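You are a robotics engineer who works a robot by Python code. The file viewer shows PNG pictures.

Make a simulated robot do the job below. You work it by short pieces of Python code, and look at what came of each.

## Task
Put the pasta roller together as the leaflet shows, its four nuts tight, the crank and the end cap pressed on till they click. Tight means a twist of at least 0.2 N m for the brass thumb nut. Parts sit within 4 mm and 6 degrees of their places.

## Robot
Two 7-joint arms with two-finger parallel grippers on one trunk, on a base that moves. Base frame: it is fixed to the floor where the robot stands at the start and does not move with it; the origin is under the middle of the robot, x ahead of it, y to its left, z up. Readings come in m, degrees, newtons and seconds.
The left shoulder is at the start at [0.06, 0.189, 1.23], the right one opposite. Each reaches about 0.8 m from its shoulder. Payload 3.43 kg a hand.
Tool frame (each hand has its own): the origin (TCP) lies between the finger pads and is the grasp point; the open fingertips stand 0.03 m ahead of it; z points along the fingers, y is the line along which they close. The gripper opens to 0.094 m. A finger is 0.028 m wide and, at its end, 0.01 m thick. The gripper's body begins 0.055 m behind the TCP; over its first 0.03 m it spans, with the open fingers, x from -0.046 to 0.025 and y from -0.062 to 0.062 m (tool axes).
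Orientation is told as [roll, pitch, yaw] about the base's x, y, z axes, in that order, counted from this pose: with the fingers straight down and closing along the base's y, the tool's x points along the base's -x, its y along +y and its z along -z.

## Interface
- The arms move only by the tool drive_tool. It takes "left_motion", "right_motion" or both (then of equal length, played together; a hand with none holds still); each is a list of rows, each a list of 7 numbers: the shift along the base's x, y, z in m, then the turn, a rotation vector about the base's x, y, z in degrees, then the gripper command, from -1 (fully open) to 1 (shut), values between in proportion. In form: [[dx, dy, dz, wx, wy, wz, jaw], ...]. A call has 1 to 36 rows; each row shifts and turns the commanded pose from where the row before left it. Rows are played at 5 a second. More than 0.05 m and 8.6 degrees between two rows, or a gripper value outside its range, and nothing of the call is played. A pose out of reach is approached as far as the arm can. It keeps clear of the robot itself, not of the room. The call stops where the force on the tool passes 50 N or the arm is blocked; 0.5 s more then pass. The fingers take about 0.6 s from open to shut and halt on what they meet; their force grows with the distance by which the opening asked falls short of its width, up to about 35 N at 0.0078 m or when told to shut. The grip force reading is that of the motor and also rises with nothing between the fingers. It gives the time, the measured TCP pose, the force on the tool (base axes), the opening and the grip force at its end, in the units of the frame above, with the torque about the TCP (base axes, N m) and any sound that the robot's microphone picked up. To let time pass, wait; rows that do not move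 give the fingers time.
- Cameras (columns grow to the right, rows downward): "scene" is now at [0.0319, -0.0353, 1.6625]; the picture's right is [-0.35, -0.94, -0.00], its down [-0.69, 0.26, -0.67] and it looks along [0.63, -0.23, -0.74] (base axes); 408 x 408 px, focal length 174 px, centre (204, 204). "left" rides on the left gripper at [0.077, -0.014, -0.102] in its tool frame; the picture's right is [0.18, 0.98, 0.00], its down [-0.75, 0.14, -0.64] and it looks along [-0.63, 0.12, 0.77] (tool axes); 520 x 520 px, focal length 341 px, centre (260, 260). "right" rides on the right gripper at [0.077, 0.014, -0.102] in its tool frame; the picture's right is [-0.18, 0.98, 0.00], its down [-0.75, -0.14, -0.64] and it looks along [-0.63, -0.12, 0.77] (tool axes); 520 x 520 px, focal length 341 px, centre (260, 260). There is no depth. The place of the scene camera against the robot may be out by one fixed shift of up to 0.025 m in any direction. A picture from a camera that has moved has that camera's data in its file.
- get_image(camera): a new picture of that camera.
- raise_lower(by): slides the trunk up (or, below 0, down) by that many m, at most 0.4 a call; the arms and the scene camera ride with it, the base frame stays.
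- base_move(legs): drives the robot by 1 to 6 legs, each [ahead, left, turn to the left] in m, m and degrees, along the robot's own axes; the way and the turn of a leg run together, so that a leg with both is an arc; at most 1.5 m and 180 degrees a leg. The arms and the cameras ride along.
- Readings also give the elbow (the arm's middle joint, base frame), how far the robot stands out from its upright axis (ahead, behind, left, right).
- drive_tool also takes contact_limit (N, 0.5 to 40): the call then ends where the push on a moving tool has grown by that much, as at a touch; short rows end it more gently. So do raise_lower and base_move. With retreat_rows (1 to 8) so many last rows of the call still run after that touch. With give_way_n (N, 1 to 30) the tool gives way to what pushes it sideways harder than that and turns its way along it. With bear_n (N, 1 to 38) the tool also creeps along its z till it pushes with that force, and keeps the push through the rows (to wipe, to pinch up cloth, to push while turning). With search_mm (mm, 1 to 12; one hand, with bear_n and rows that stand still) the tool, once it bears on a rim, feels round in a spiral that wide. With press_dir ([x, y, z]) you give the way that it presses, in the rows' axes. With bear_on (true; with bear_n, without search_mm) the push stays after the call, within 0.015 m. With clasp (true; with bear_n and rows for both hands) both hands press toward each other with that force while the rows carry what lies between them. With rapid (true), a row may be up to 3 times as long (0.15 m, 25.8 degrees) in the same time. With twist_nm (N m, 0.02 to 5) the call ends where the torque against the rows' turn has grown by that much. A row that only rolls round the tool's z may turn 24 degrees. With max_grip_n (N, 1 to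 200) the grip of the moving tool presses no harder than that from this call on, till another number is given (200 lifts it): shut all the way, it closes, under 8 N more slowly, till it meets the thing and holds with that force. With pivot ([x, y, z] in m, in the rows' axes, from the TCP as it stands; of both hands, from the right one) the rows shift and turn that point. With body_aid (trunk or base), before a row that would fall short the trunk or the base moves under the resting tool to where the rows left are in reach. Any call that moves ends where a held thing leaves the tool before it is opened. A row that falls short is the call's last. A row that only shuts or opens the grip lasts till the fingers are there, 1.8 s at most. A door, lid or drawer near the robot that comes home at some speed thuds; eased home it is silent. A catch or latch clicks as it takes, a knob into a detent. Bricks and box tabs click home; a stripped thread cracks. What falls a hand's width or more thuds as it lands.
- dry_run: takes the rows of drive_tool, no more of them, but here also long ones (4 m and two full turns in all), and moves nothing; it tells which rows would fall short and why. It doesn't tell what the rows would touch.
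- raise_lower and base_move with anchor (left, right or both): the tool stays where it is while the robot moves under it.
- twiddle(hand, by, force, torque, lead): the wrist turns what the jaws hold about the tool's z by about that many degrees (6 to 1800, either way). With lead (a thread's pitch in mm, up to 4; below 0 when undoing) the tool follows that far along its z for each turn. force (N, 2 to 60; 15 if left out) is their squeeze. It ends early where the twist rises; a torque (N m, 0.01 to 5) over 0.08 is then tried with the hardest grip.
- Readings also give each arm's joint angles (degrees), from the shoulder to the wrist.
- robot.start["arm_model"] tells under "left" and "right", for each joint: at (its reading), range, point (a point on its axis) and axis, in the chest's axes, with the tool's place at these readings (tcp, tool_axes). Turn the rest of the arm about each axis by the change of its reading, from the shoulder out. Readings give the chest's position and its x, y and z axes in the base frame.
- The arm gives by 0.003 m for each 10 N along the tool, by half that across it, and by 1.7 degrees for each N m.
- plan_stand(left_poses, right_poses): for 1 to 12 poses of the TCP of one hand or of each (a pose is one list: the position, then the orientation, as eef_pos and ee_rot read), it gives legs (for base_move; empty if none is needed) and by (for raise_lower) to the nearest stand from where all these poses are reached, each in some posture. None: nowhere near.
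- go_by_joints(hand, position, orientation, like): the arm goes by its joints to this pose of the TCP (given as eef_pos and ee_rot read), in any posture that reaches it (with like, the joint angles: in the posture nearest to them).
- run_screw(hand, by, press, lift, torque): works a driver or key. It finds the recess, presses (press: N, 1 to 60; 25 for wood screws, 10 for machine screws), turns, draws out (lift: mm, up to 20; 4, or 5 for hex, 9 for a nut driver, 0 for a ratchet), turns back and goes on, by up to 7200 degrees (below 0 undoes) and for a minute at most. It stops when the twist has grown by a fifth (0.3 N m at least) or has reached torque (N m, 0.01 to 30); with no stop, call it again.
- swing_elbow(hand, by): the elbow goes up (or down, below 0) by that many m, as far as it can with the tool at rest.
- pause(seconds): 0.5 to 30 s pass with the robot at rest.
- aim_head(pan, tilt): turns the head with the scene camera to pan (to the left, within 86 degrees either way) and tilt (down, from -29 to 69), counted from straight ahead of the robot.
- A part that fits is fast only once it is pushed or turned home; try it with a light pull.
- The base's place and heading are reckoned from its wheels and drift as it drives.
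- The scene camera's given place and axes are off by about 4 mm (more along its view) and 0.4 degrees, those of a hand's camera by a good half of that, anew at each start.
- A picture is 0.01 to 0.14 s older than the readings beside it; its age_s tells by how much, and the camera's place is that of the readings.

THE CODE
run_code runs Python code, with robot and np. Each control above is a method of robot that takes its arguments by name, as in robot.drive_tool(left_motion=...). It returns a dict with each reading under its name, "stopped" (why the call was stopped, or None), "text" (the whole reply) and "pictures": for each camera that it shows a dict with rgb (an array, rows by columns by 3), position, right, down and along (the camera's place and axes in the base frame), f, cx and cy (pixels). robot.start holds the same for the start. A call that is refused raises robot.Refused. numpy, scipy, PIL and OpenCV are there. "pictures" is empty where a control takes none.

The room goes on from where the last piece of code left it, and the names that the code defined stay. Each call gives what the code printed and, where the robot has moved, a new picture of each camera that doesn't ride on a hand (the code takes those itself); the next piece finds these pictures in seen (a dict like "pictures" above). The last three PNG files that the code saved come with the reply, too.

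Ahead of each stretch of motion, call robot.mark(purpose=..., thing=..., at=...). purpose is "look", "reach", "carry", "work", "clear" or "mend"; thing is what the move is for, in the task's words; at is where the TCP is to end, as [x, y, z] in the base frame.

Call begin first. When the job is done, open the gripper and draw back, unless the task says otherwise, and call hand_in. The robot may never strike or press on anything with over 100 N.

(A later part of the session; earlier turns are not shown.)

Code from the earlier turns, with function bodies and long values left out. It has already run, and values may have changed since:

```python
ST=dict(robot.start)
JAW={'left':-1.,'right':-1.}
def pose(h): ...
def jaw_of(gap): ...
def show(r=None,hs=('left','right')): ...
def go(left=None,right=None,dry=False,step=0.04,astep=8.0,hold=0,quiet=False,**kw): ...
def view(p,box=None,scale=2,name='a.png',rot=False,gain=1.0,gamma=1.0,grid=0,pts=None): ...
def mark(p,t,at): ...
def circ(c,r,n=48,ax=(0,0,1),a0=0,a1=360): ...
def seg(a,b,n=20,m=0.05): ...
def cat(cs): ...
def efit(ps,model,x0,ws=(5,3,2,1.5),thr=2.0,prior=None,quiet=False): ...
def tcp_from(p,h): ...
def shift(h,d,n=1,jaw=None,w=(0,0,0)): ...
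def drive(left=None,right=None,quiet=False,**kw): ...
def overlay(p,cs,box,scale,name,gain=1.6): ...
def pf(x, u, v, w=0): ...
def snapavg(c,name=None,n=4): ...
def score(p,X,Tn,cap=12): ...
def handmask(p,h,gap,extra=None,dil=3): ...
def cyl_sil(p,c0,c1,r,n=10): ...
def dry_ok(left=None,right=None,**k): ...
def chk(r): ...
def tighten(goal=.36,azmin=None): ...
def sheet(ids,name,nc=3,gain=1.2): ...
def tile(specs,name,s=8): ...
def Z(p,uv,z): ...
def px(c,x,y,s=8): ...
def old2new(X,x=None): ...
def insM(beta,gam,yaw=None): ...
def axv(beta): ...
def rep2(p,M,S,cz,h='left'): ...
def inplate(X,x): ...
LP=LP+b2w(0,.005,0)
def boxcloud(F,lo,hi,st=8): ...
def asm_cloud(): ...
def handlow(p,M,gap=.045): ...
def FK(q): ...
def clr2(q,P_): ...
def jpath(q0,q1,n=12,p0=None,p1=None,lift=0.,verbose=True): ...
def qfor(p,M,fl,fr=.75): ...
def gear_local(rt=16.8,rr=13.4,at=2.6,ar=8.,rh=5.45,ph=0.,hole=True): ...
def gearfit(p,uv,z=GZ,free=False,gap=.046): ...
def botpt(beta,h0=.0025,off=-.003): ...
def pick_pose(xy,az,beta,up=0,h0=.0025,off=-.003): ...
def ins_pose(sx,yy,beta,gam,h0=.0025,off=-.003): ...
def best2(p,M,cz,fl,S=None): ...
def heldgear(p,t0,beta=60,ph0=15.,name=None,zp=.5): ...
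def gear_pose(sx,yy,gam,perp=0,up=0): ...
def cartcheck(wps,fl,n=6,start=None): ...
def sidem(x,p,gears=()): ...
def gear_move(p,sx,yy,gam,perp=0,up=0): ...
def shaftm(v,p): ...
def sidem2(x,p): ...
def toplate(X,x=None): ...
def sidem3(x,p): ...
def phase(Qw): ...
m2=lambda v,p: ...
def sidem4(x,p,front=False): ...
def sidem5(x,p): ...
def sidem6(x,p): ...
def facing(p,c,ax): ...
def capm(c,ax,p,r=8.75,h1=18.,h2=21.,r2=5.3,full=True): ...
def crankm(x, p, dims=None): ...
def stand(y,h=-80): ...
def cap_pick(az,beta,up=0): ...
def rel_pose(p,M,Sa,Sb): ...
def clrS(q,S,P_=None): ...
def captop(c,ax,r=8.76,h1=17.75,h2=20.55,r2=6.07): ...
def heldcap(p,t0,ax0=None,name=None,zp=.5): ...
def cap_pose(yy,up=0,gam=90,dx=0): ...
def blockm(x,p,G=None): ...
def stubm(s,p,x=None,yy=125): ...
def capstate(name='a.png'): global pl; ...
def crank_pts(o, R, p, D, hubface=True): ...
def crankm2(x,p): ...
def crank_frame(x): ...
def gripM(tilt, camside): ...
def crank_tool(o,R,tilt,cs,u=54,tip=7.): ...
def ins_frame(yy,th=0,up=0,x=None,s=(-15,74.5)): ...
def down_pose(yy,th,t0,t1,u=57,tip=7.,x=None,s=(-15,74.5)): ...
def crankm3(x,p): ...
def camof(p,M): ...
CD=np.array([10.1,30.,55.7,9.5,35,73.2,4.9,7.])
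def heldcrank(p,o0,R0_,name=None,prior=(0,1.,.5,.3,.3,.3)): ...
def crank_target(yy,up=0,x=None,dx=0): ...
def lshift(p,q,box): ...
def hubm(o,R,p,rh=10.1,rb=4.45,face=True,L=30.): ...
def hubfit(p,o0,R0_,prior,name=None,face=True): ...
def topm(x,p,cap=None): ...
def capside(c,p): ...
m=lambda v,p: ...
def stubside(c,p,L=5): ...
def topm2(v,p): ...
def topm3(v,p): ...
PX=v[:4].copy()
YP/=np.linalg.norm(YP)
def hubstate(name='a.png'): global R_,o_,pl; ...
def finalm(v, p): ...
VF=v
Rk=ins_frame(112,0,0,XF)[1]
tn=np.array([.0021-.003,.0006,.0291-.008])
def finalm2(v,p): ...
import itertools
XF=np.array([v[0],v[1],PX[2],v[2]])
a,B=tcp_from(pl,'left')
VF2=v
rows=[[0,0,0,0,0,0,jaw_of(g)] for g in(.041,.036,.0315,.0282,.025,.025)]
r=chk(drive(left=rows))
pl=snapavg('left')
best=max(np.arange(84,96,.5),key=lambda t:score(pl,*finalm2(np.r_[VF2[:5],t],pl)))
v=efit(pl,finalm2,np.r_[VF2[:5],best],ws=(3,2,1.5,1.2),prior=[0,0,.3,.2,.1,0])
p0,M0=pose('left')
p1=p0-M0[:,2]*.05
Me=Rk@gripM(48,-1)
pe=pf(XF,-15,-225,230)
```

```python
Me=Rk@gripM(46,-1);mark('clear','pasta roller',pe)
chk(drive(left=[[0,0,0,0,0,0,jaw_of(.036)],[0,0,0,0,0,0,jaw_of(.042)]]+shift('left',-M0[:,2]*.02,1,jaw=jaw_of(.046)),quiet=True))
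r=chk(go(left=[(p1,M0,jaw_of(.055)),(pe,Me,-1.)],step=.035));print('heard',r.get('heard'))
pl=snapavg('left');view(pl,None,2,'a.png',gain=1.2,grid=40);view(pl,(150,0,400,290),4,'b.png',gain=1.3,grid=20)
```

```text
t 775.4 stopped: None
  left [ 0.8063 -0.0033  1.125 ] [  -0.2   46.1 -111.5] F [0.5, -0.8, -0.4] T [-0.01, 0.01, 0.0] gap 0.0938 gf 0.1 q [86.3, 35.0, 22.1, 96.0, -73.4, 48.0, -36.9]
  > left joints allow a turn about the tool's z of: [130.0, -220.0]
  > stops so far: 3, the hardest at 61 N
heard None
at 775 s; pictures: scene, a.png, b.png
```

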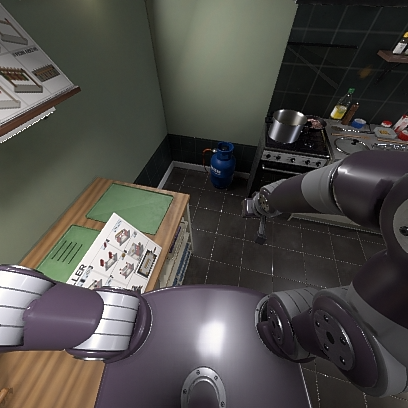

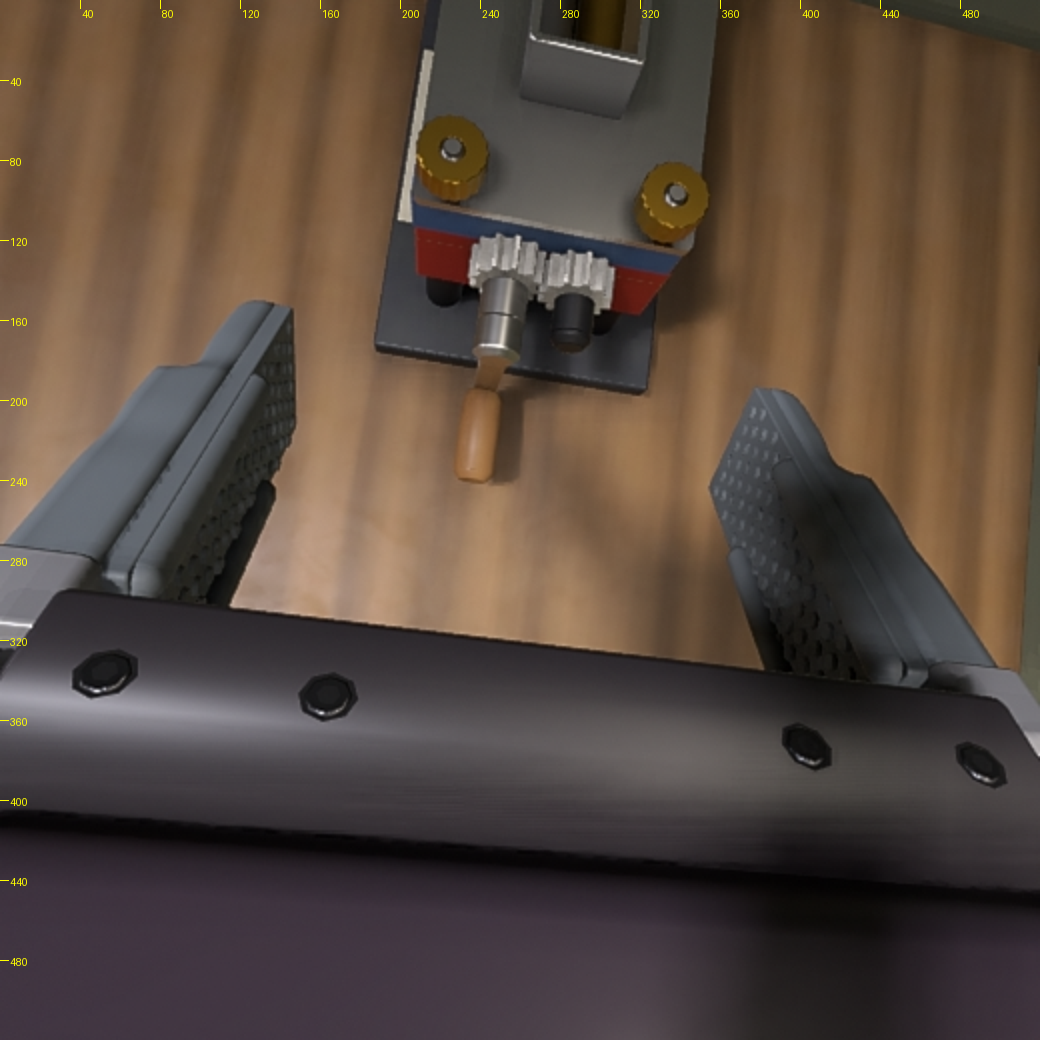

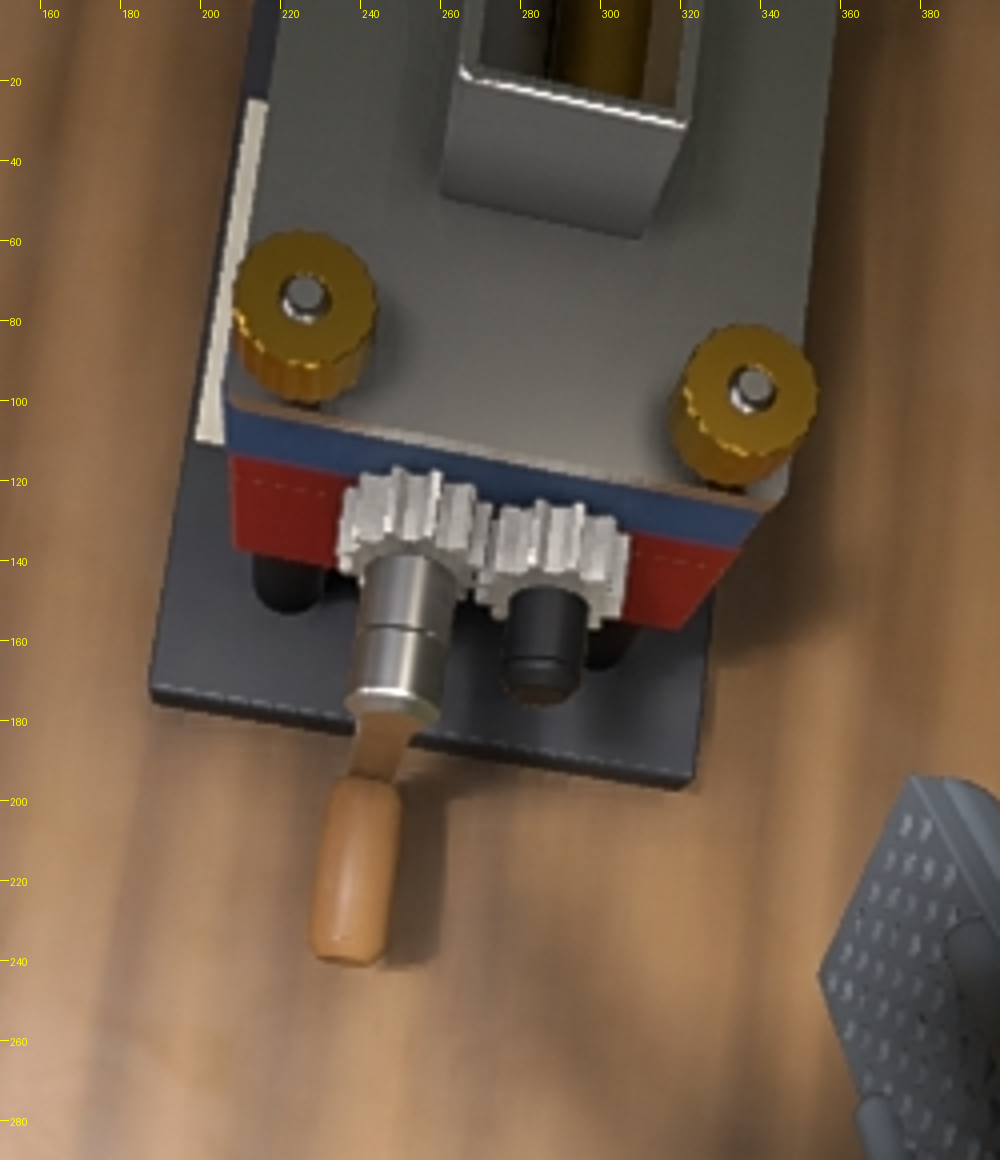

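```python
pl_end=pl;handmask(pl,'left',.094,dil=1)
def endm(v,p):
    x=np.array([v[0],v[1],PX[2],v[2]]);o,R=ins_frame(v[4],v[5],0,x,(v[3],74.7));F=lambda u,v_,w=0:o+R@np.array([u,v_,w])/1000;ax=R[:,0]
    f0=facing(p,F(0,0),ax);G=lambda *a:pf(x,*a);c=G(v[6],-v[7],74.8);f=facing(p,c,ax)
    return cat(cyl_sil(p,F(5,0),F(29,0),.0101,12)+[circ(F(16,0),.0101,12,ax,f0-70,f0+70),circ(F(30,0),.0101,12,ax,f0-70,f0+70)]+cyl_sil(p,F(38,CD[2]),F(72,CD[2]),.00985,18)
      +cyl_sil(p,c+ax*.004,c+ax*.0175,.009,8)+[circ(c+ax*.016,.009,10,ax,f-60,f+60),circ(c+ax*.0003,.009,10,ax,f-60,f+60),circ(c+ax*.02055,.00593,8,ax,f+120,f+240)]
      +[seg(G(-72,-120,-11),G(-35,-120,-11),14,0),seg(G(5,-120,-11),G(72,-120,-11),20,0),seg(G(75,-118,0),G(75,-80,0),12,0),seg(G(-75,-118,0),G(-75,-70,0),16,0),seg(G(-54,-95.6,80.6),G(-35,-95.6,80.6),10,0),seg(G(35,-95.6,80.6),G(54,-95.6,80.6),10,0),seg(G(-54,-95.6,35.7),G(-35,-95.6,35.7),10,0),seg(G(38,-95.6,35.7),G(54,-95.6,35.7),10,0)])
v0=np.array([791.5,476.5,895.5,-15.2,112.3,90.,15.7,113.3])
best=max(itertools.product(np.arange(-6,6.1,1),np.arange(-6,6.1,1),(-3,0,3)),key=lambda t:score(pl,*endm(v0+np.r_[t,0,0,0,0,0],pl)));print(best)
v=efit(pl,endm,v0+np.r_[best,0,0,0,0,0],ws=(2,1.5,1.2),prior=[0,0,.1,.1,.05,0,.1,.05])
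x=np.array([v[0],v[1],PX[2],v[2]])
extra=[circ(pf(x,s_,-y_,74.6),.0165,12,-YP,facing(pl,pf(x,s_,-y_,74.6),-YP)-60,facing(pl,pf(x,s_,-y_,74.6),-YP)+60) for s_ in(-15.3,15.3) for y_ in(97,110.5)]
overlay(pl,cat([endm(v,pl)]+extra),(180,95,350,250),6.5,'a.png',1.4)
ps=snapavg('scene');view(ps,(0,160,210,408),4.5,'b.png',gain=1.1,grid=20,pts=LP[::9])
show(ST)
```

```text
(np.float64(0.0), np.float64(-2.0), 3)
   fit [790.92 473.94 898.41 -13.83 112.28  91.5   16.86 112.58] n 218 / 230 inl 192 med 0.2
t 775.4 stopped: None
  left [ 0.8063 -0.0033  1.125 ] [  -0.2   46.1 -111.5] F [0.5, -0.8, -0.4] T [-0.01, 0.01, 0.0] gap 0.0938 gf 0.1 q [86.3, 35.0, 22.1, 96.0, -73.4, 48.0, -36.9]
  right [-0.0255 -0.3007  1.238 ] [  0.  -25.2 -98.7] F [-0.6, 0.5, 0.9] T [0.01, -0.02, 0.01] gap 0.0306 gf 0.0 q [-7.3, -7.6, 12.6, 138.6, -15.1, 11.9, 21.4]
  > left joints allow a turn about the tool's z of: [130.0, -220.0]
  > stops so far: 3, the hardest at 61 N
at 775 s; pictures: a.png, b.png
```

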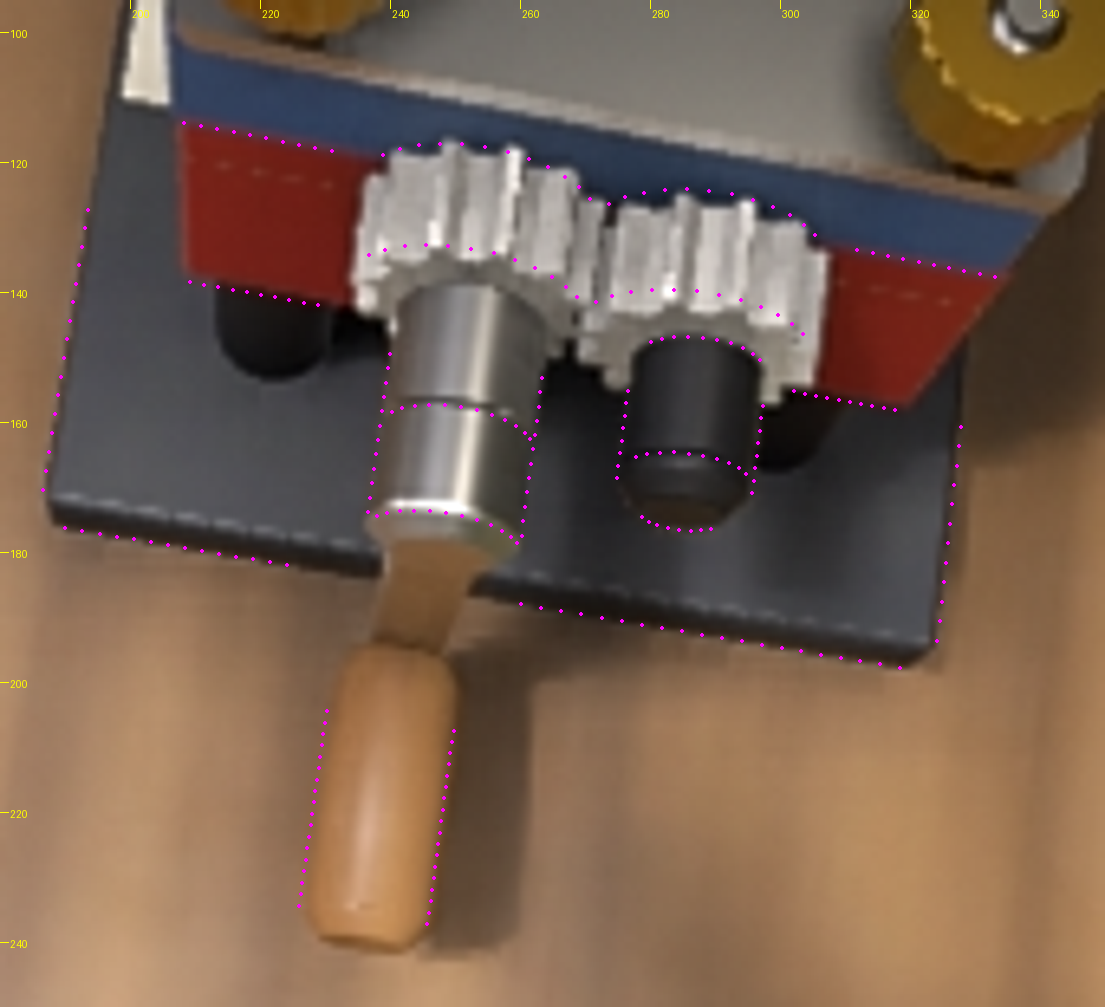

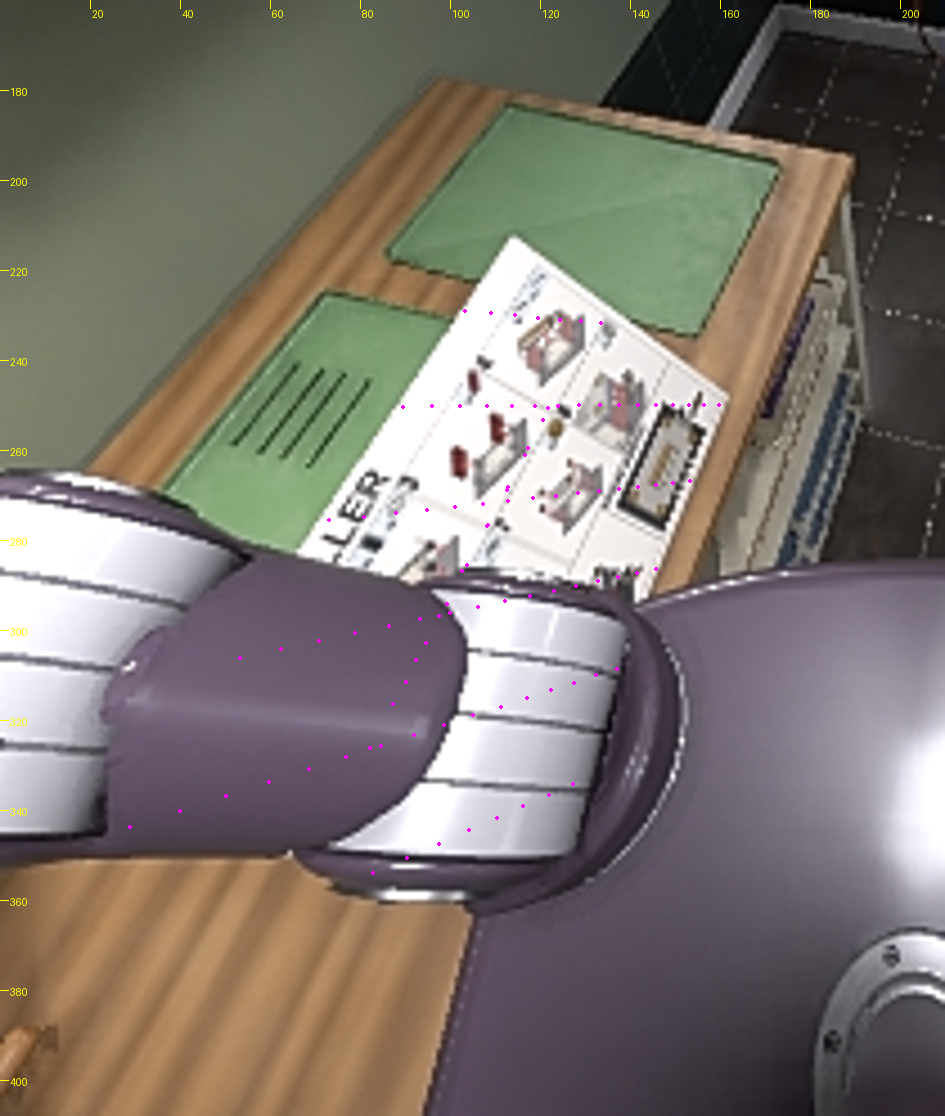

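Request:
hand_in()

```text
Handed in.
```

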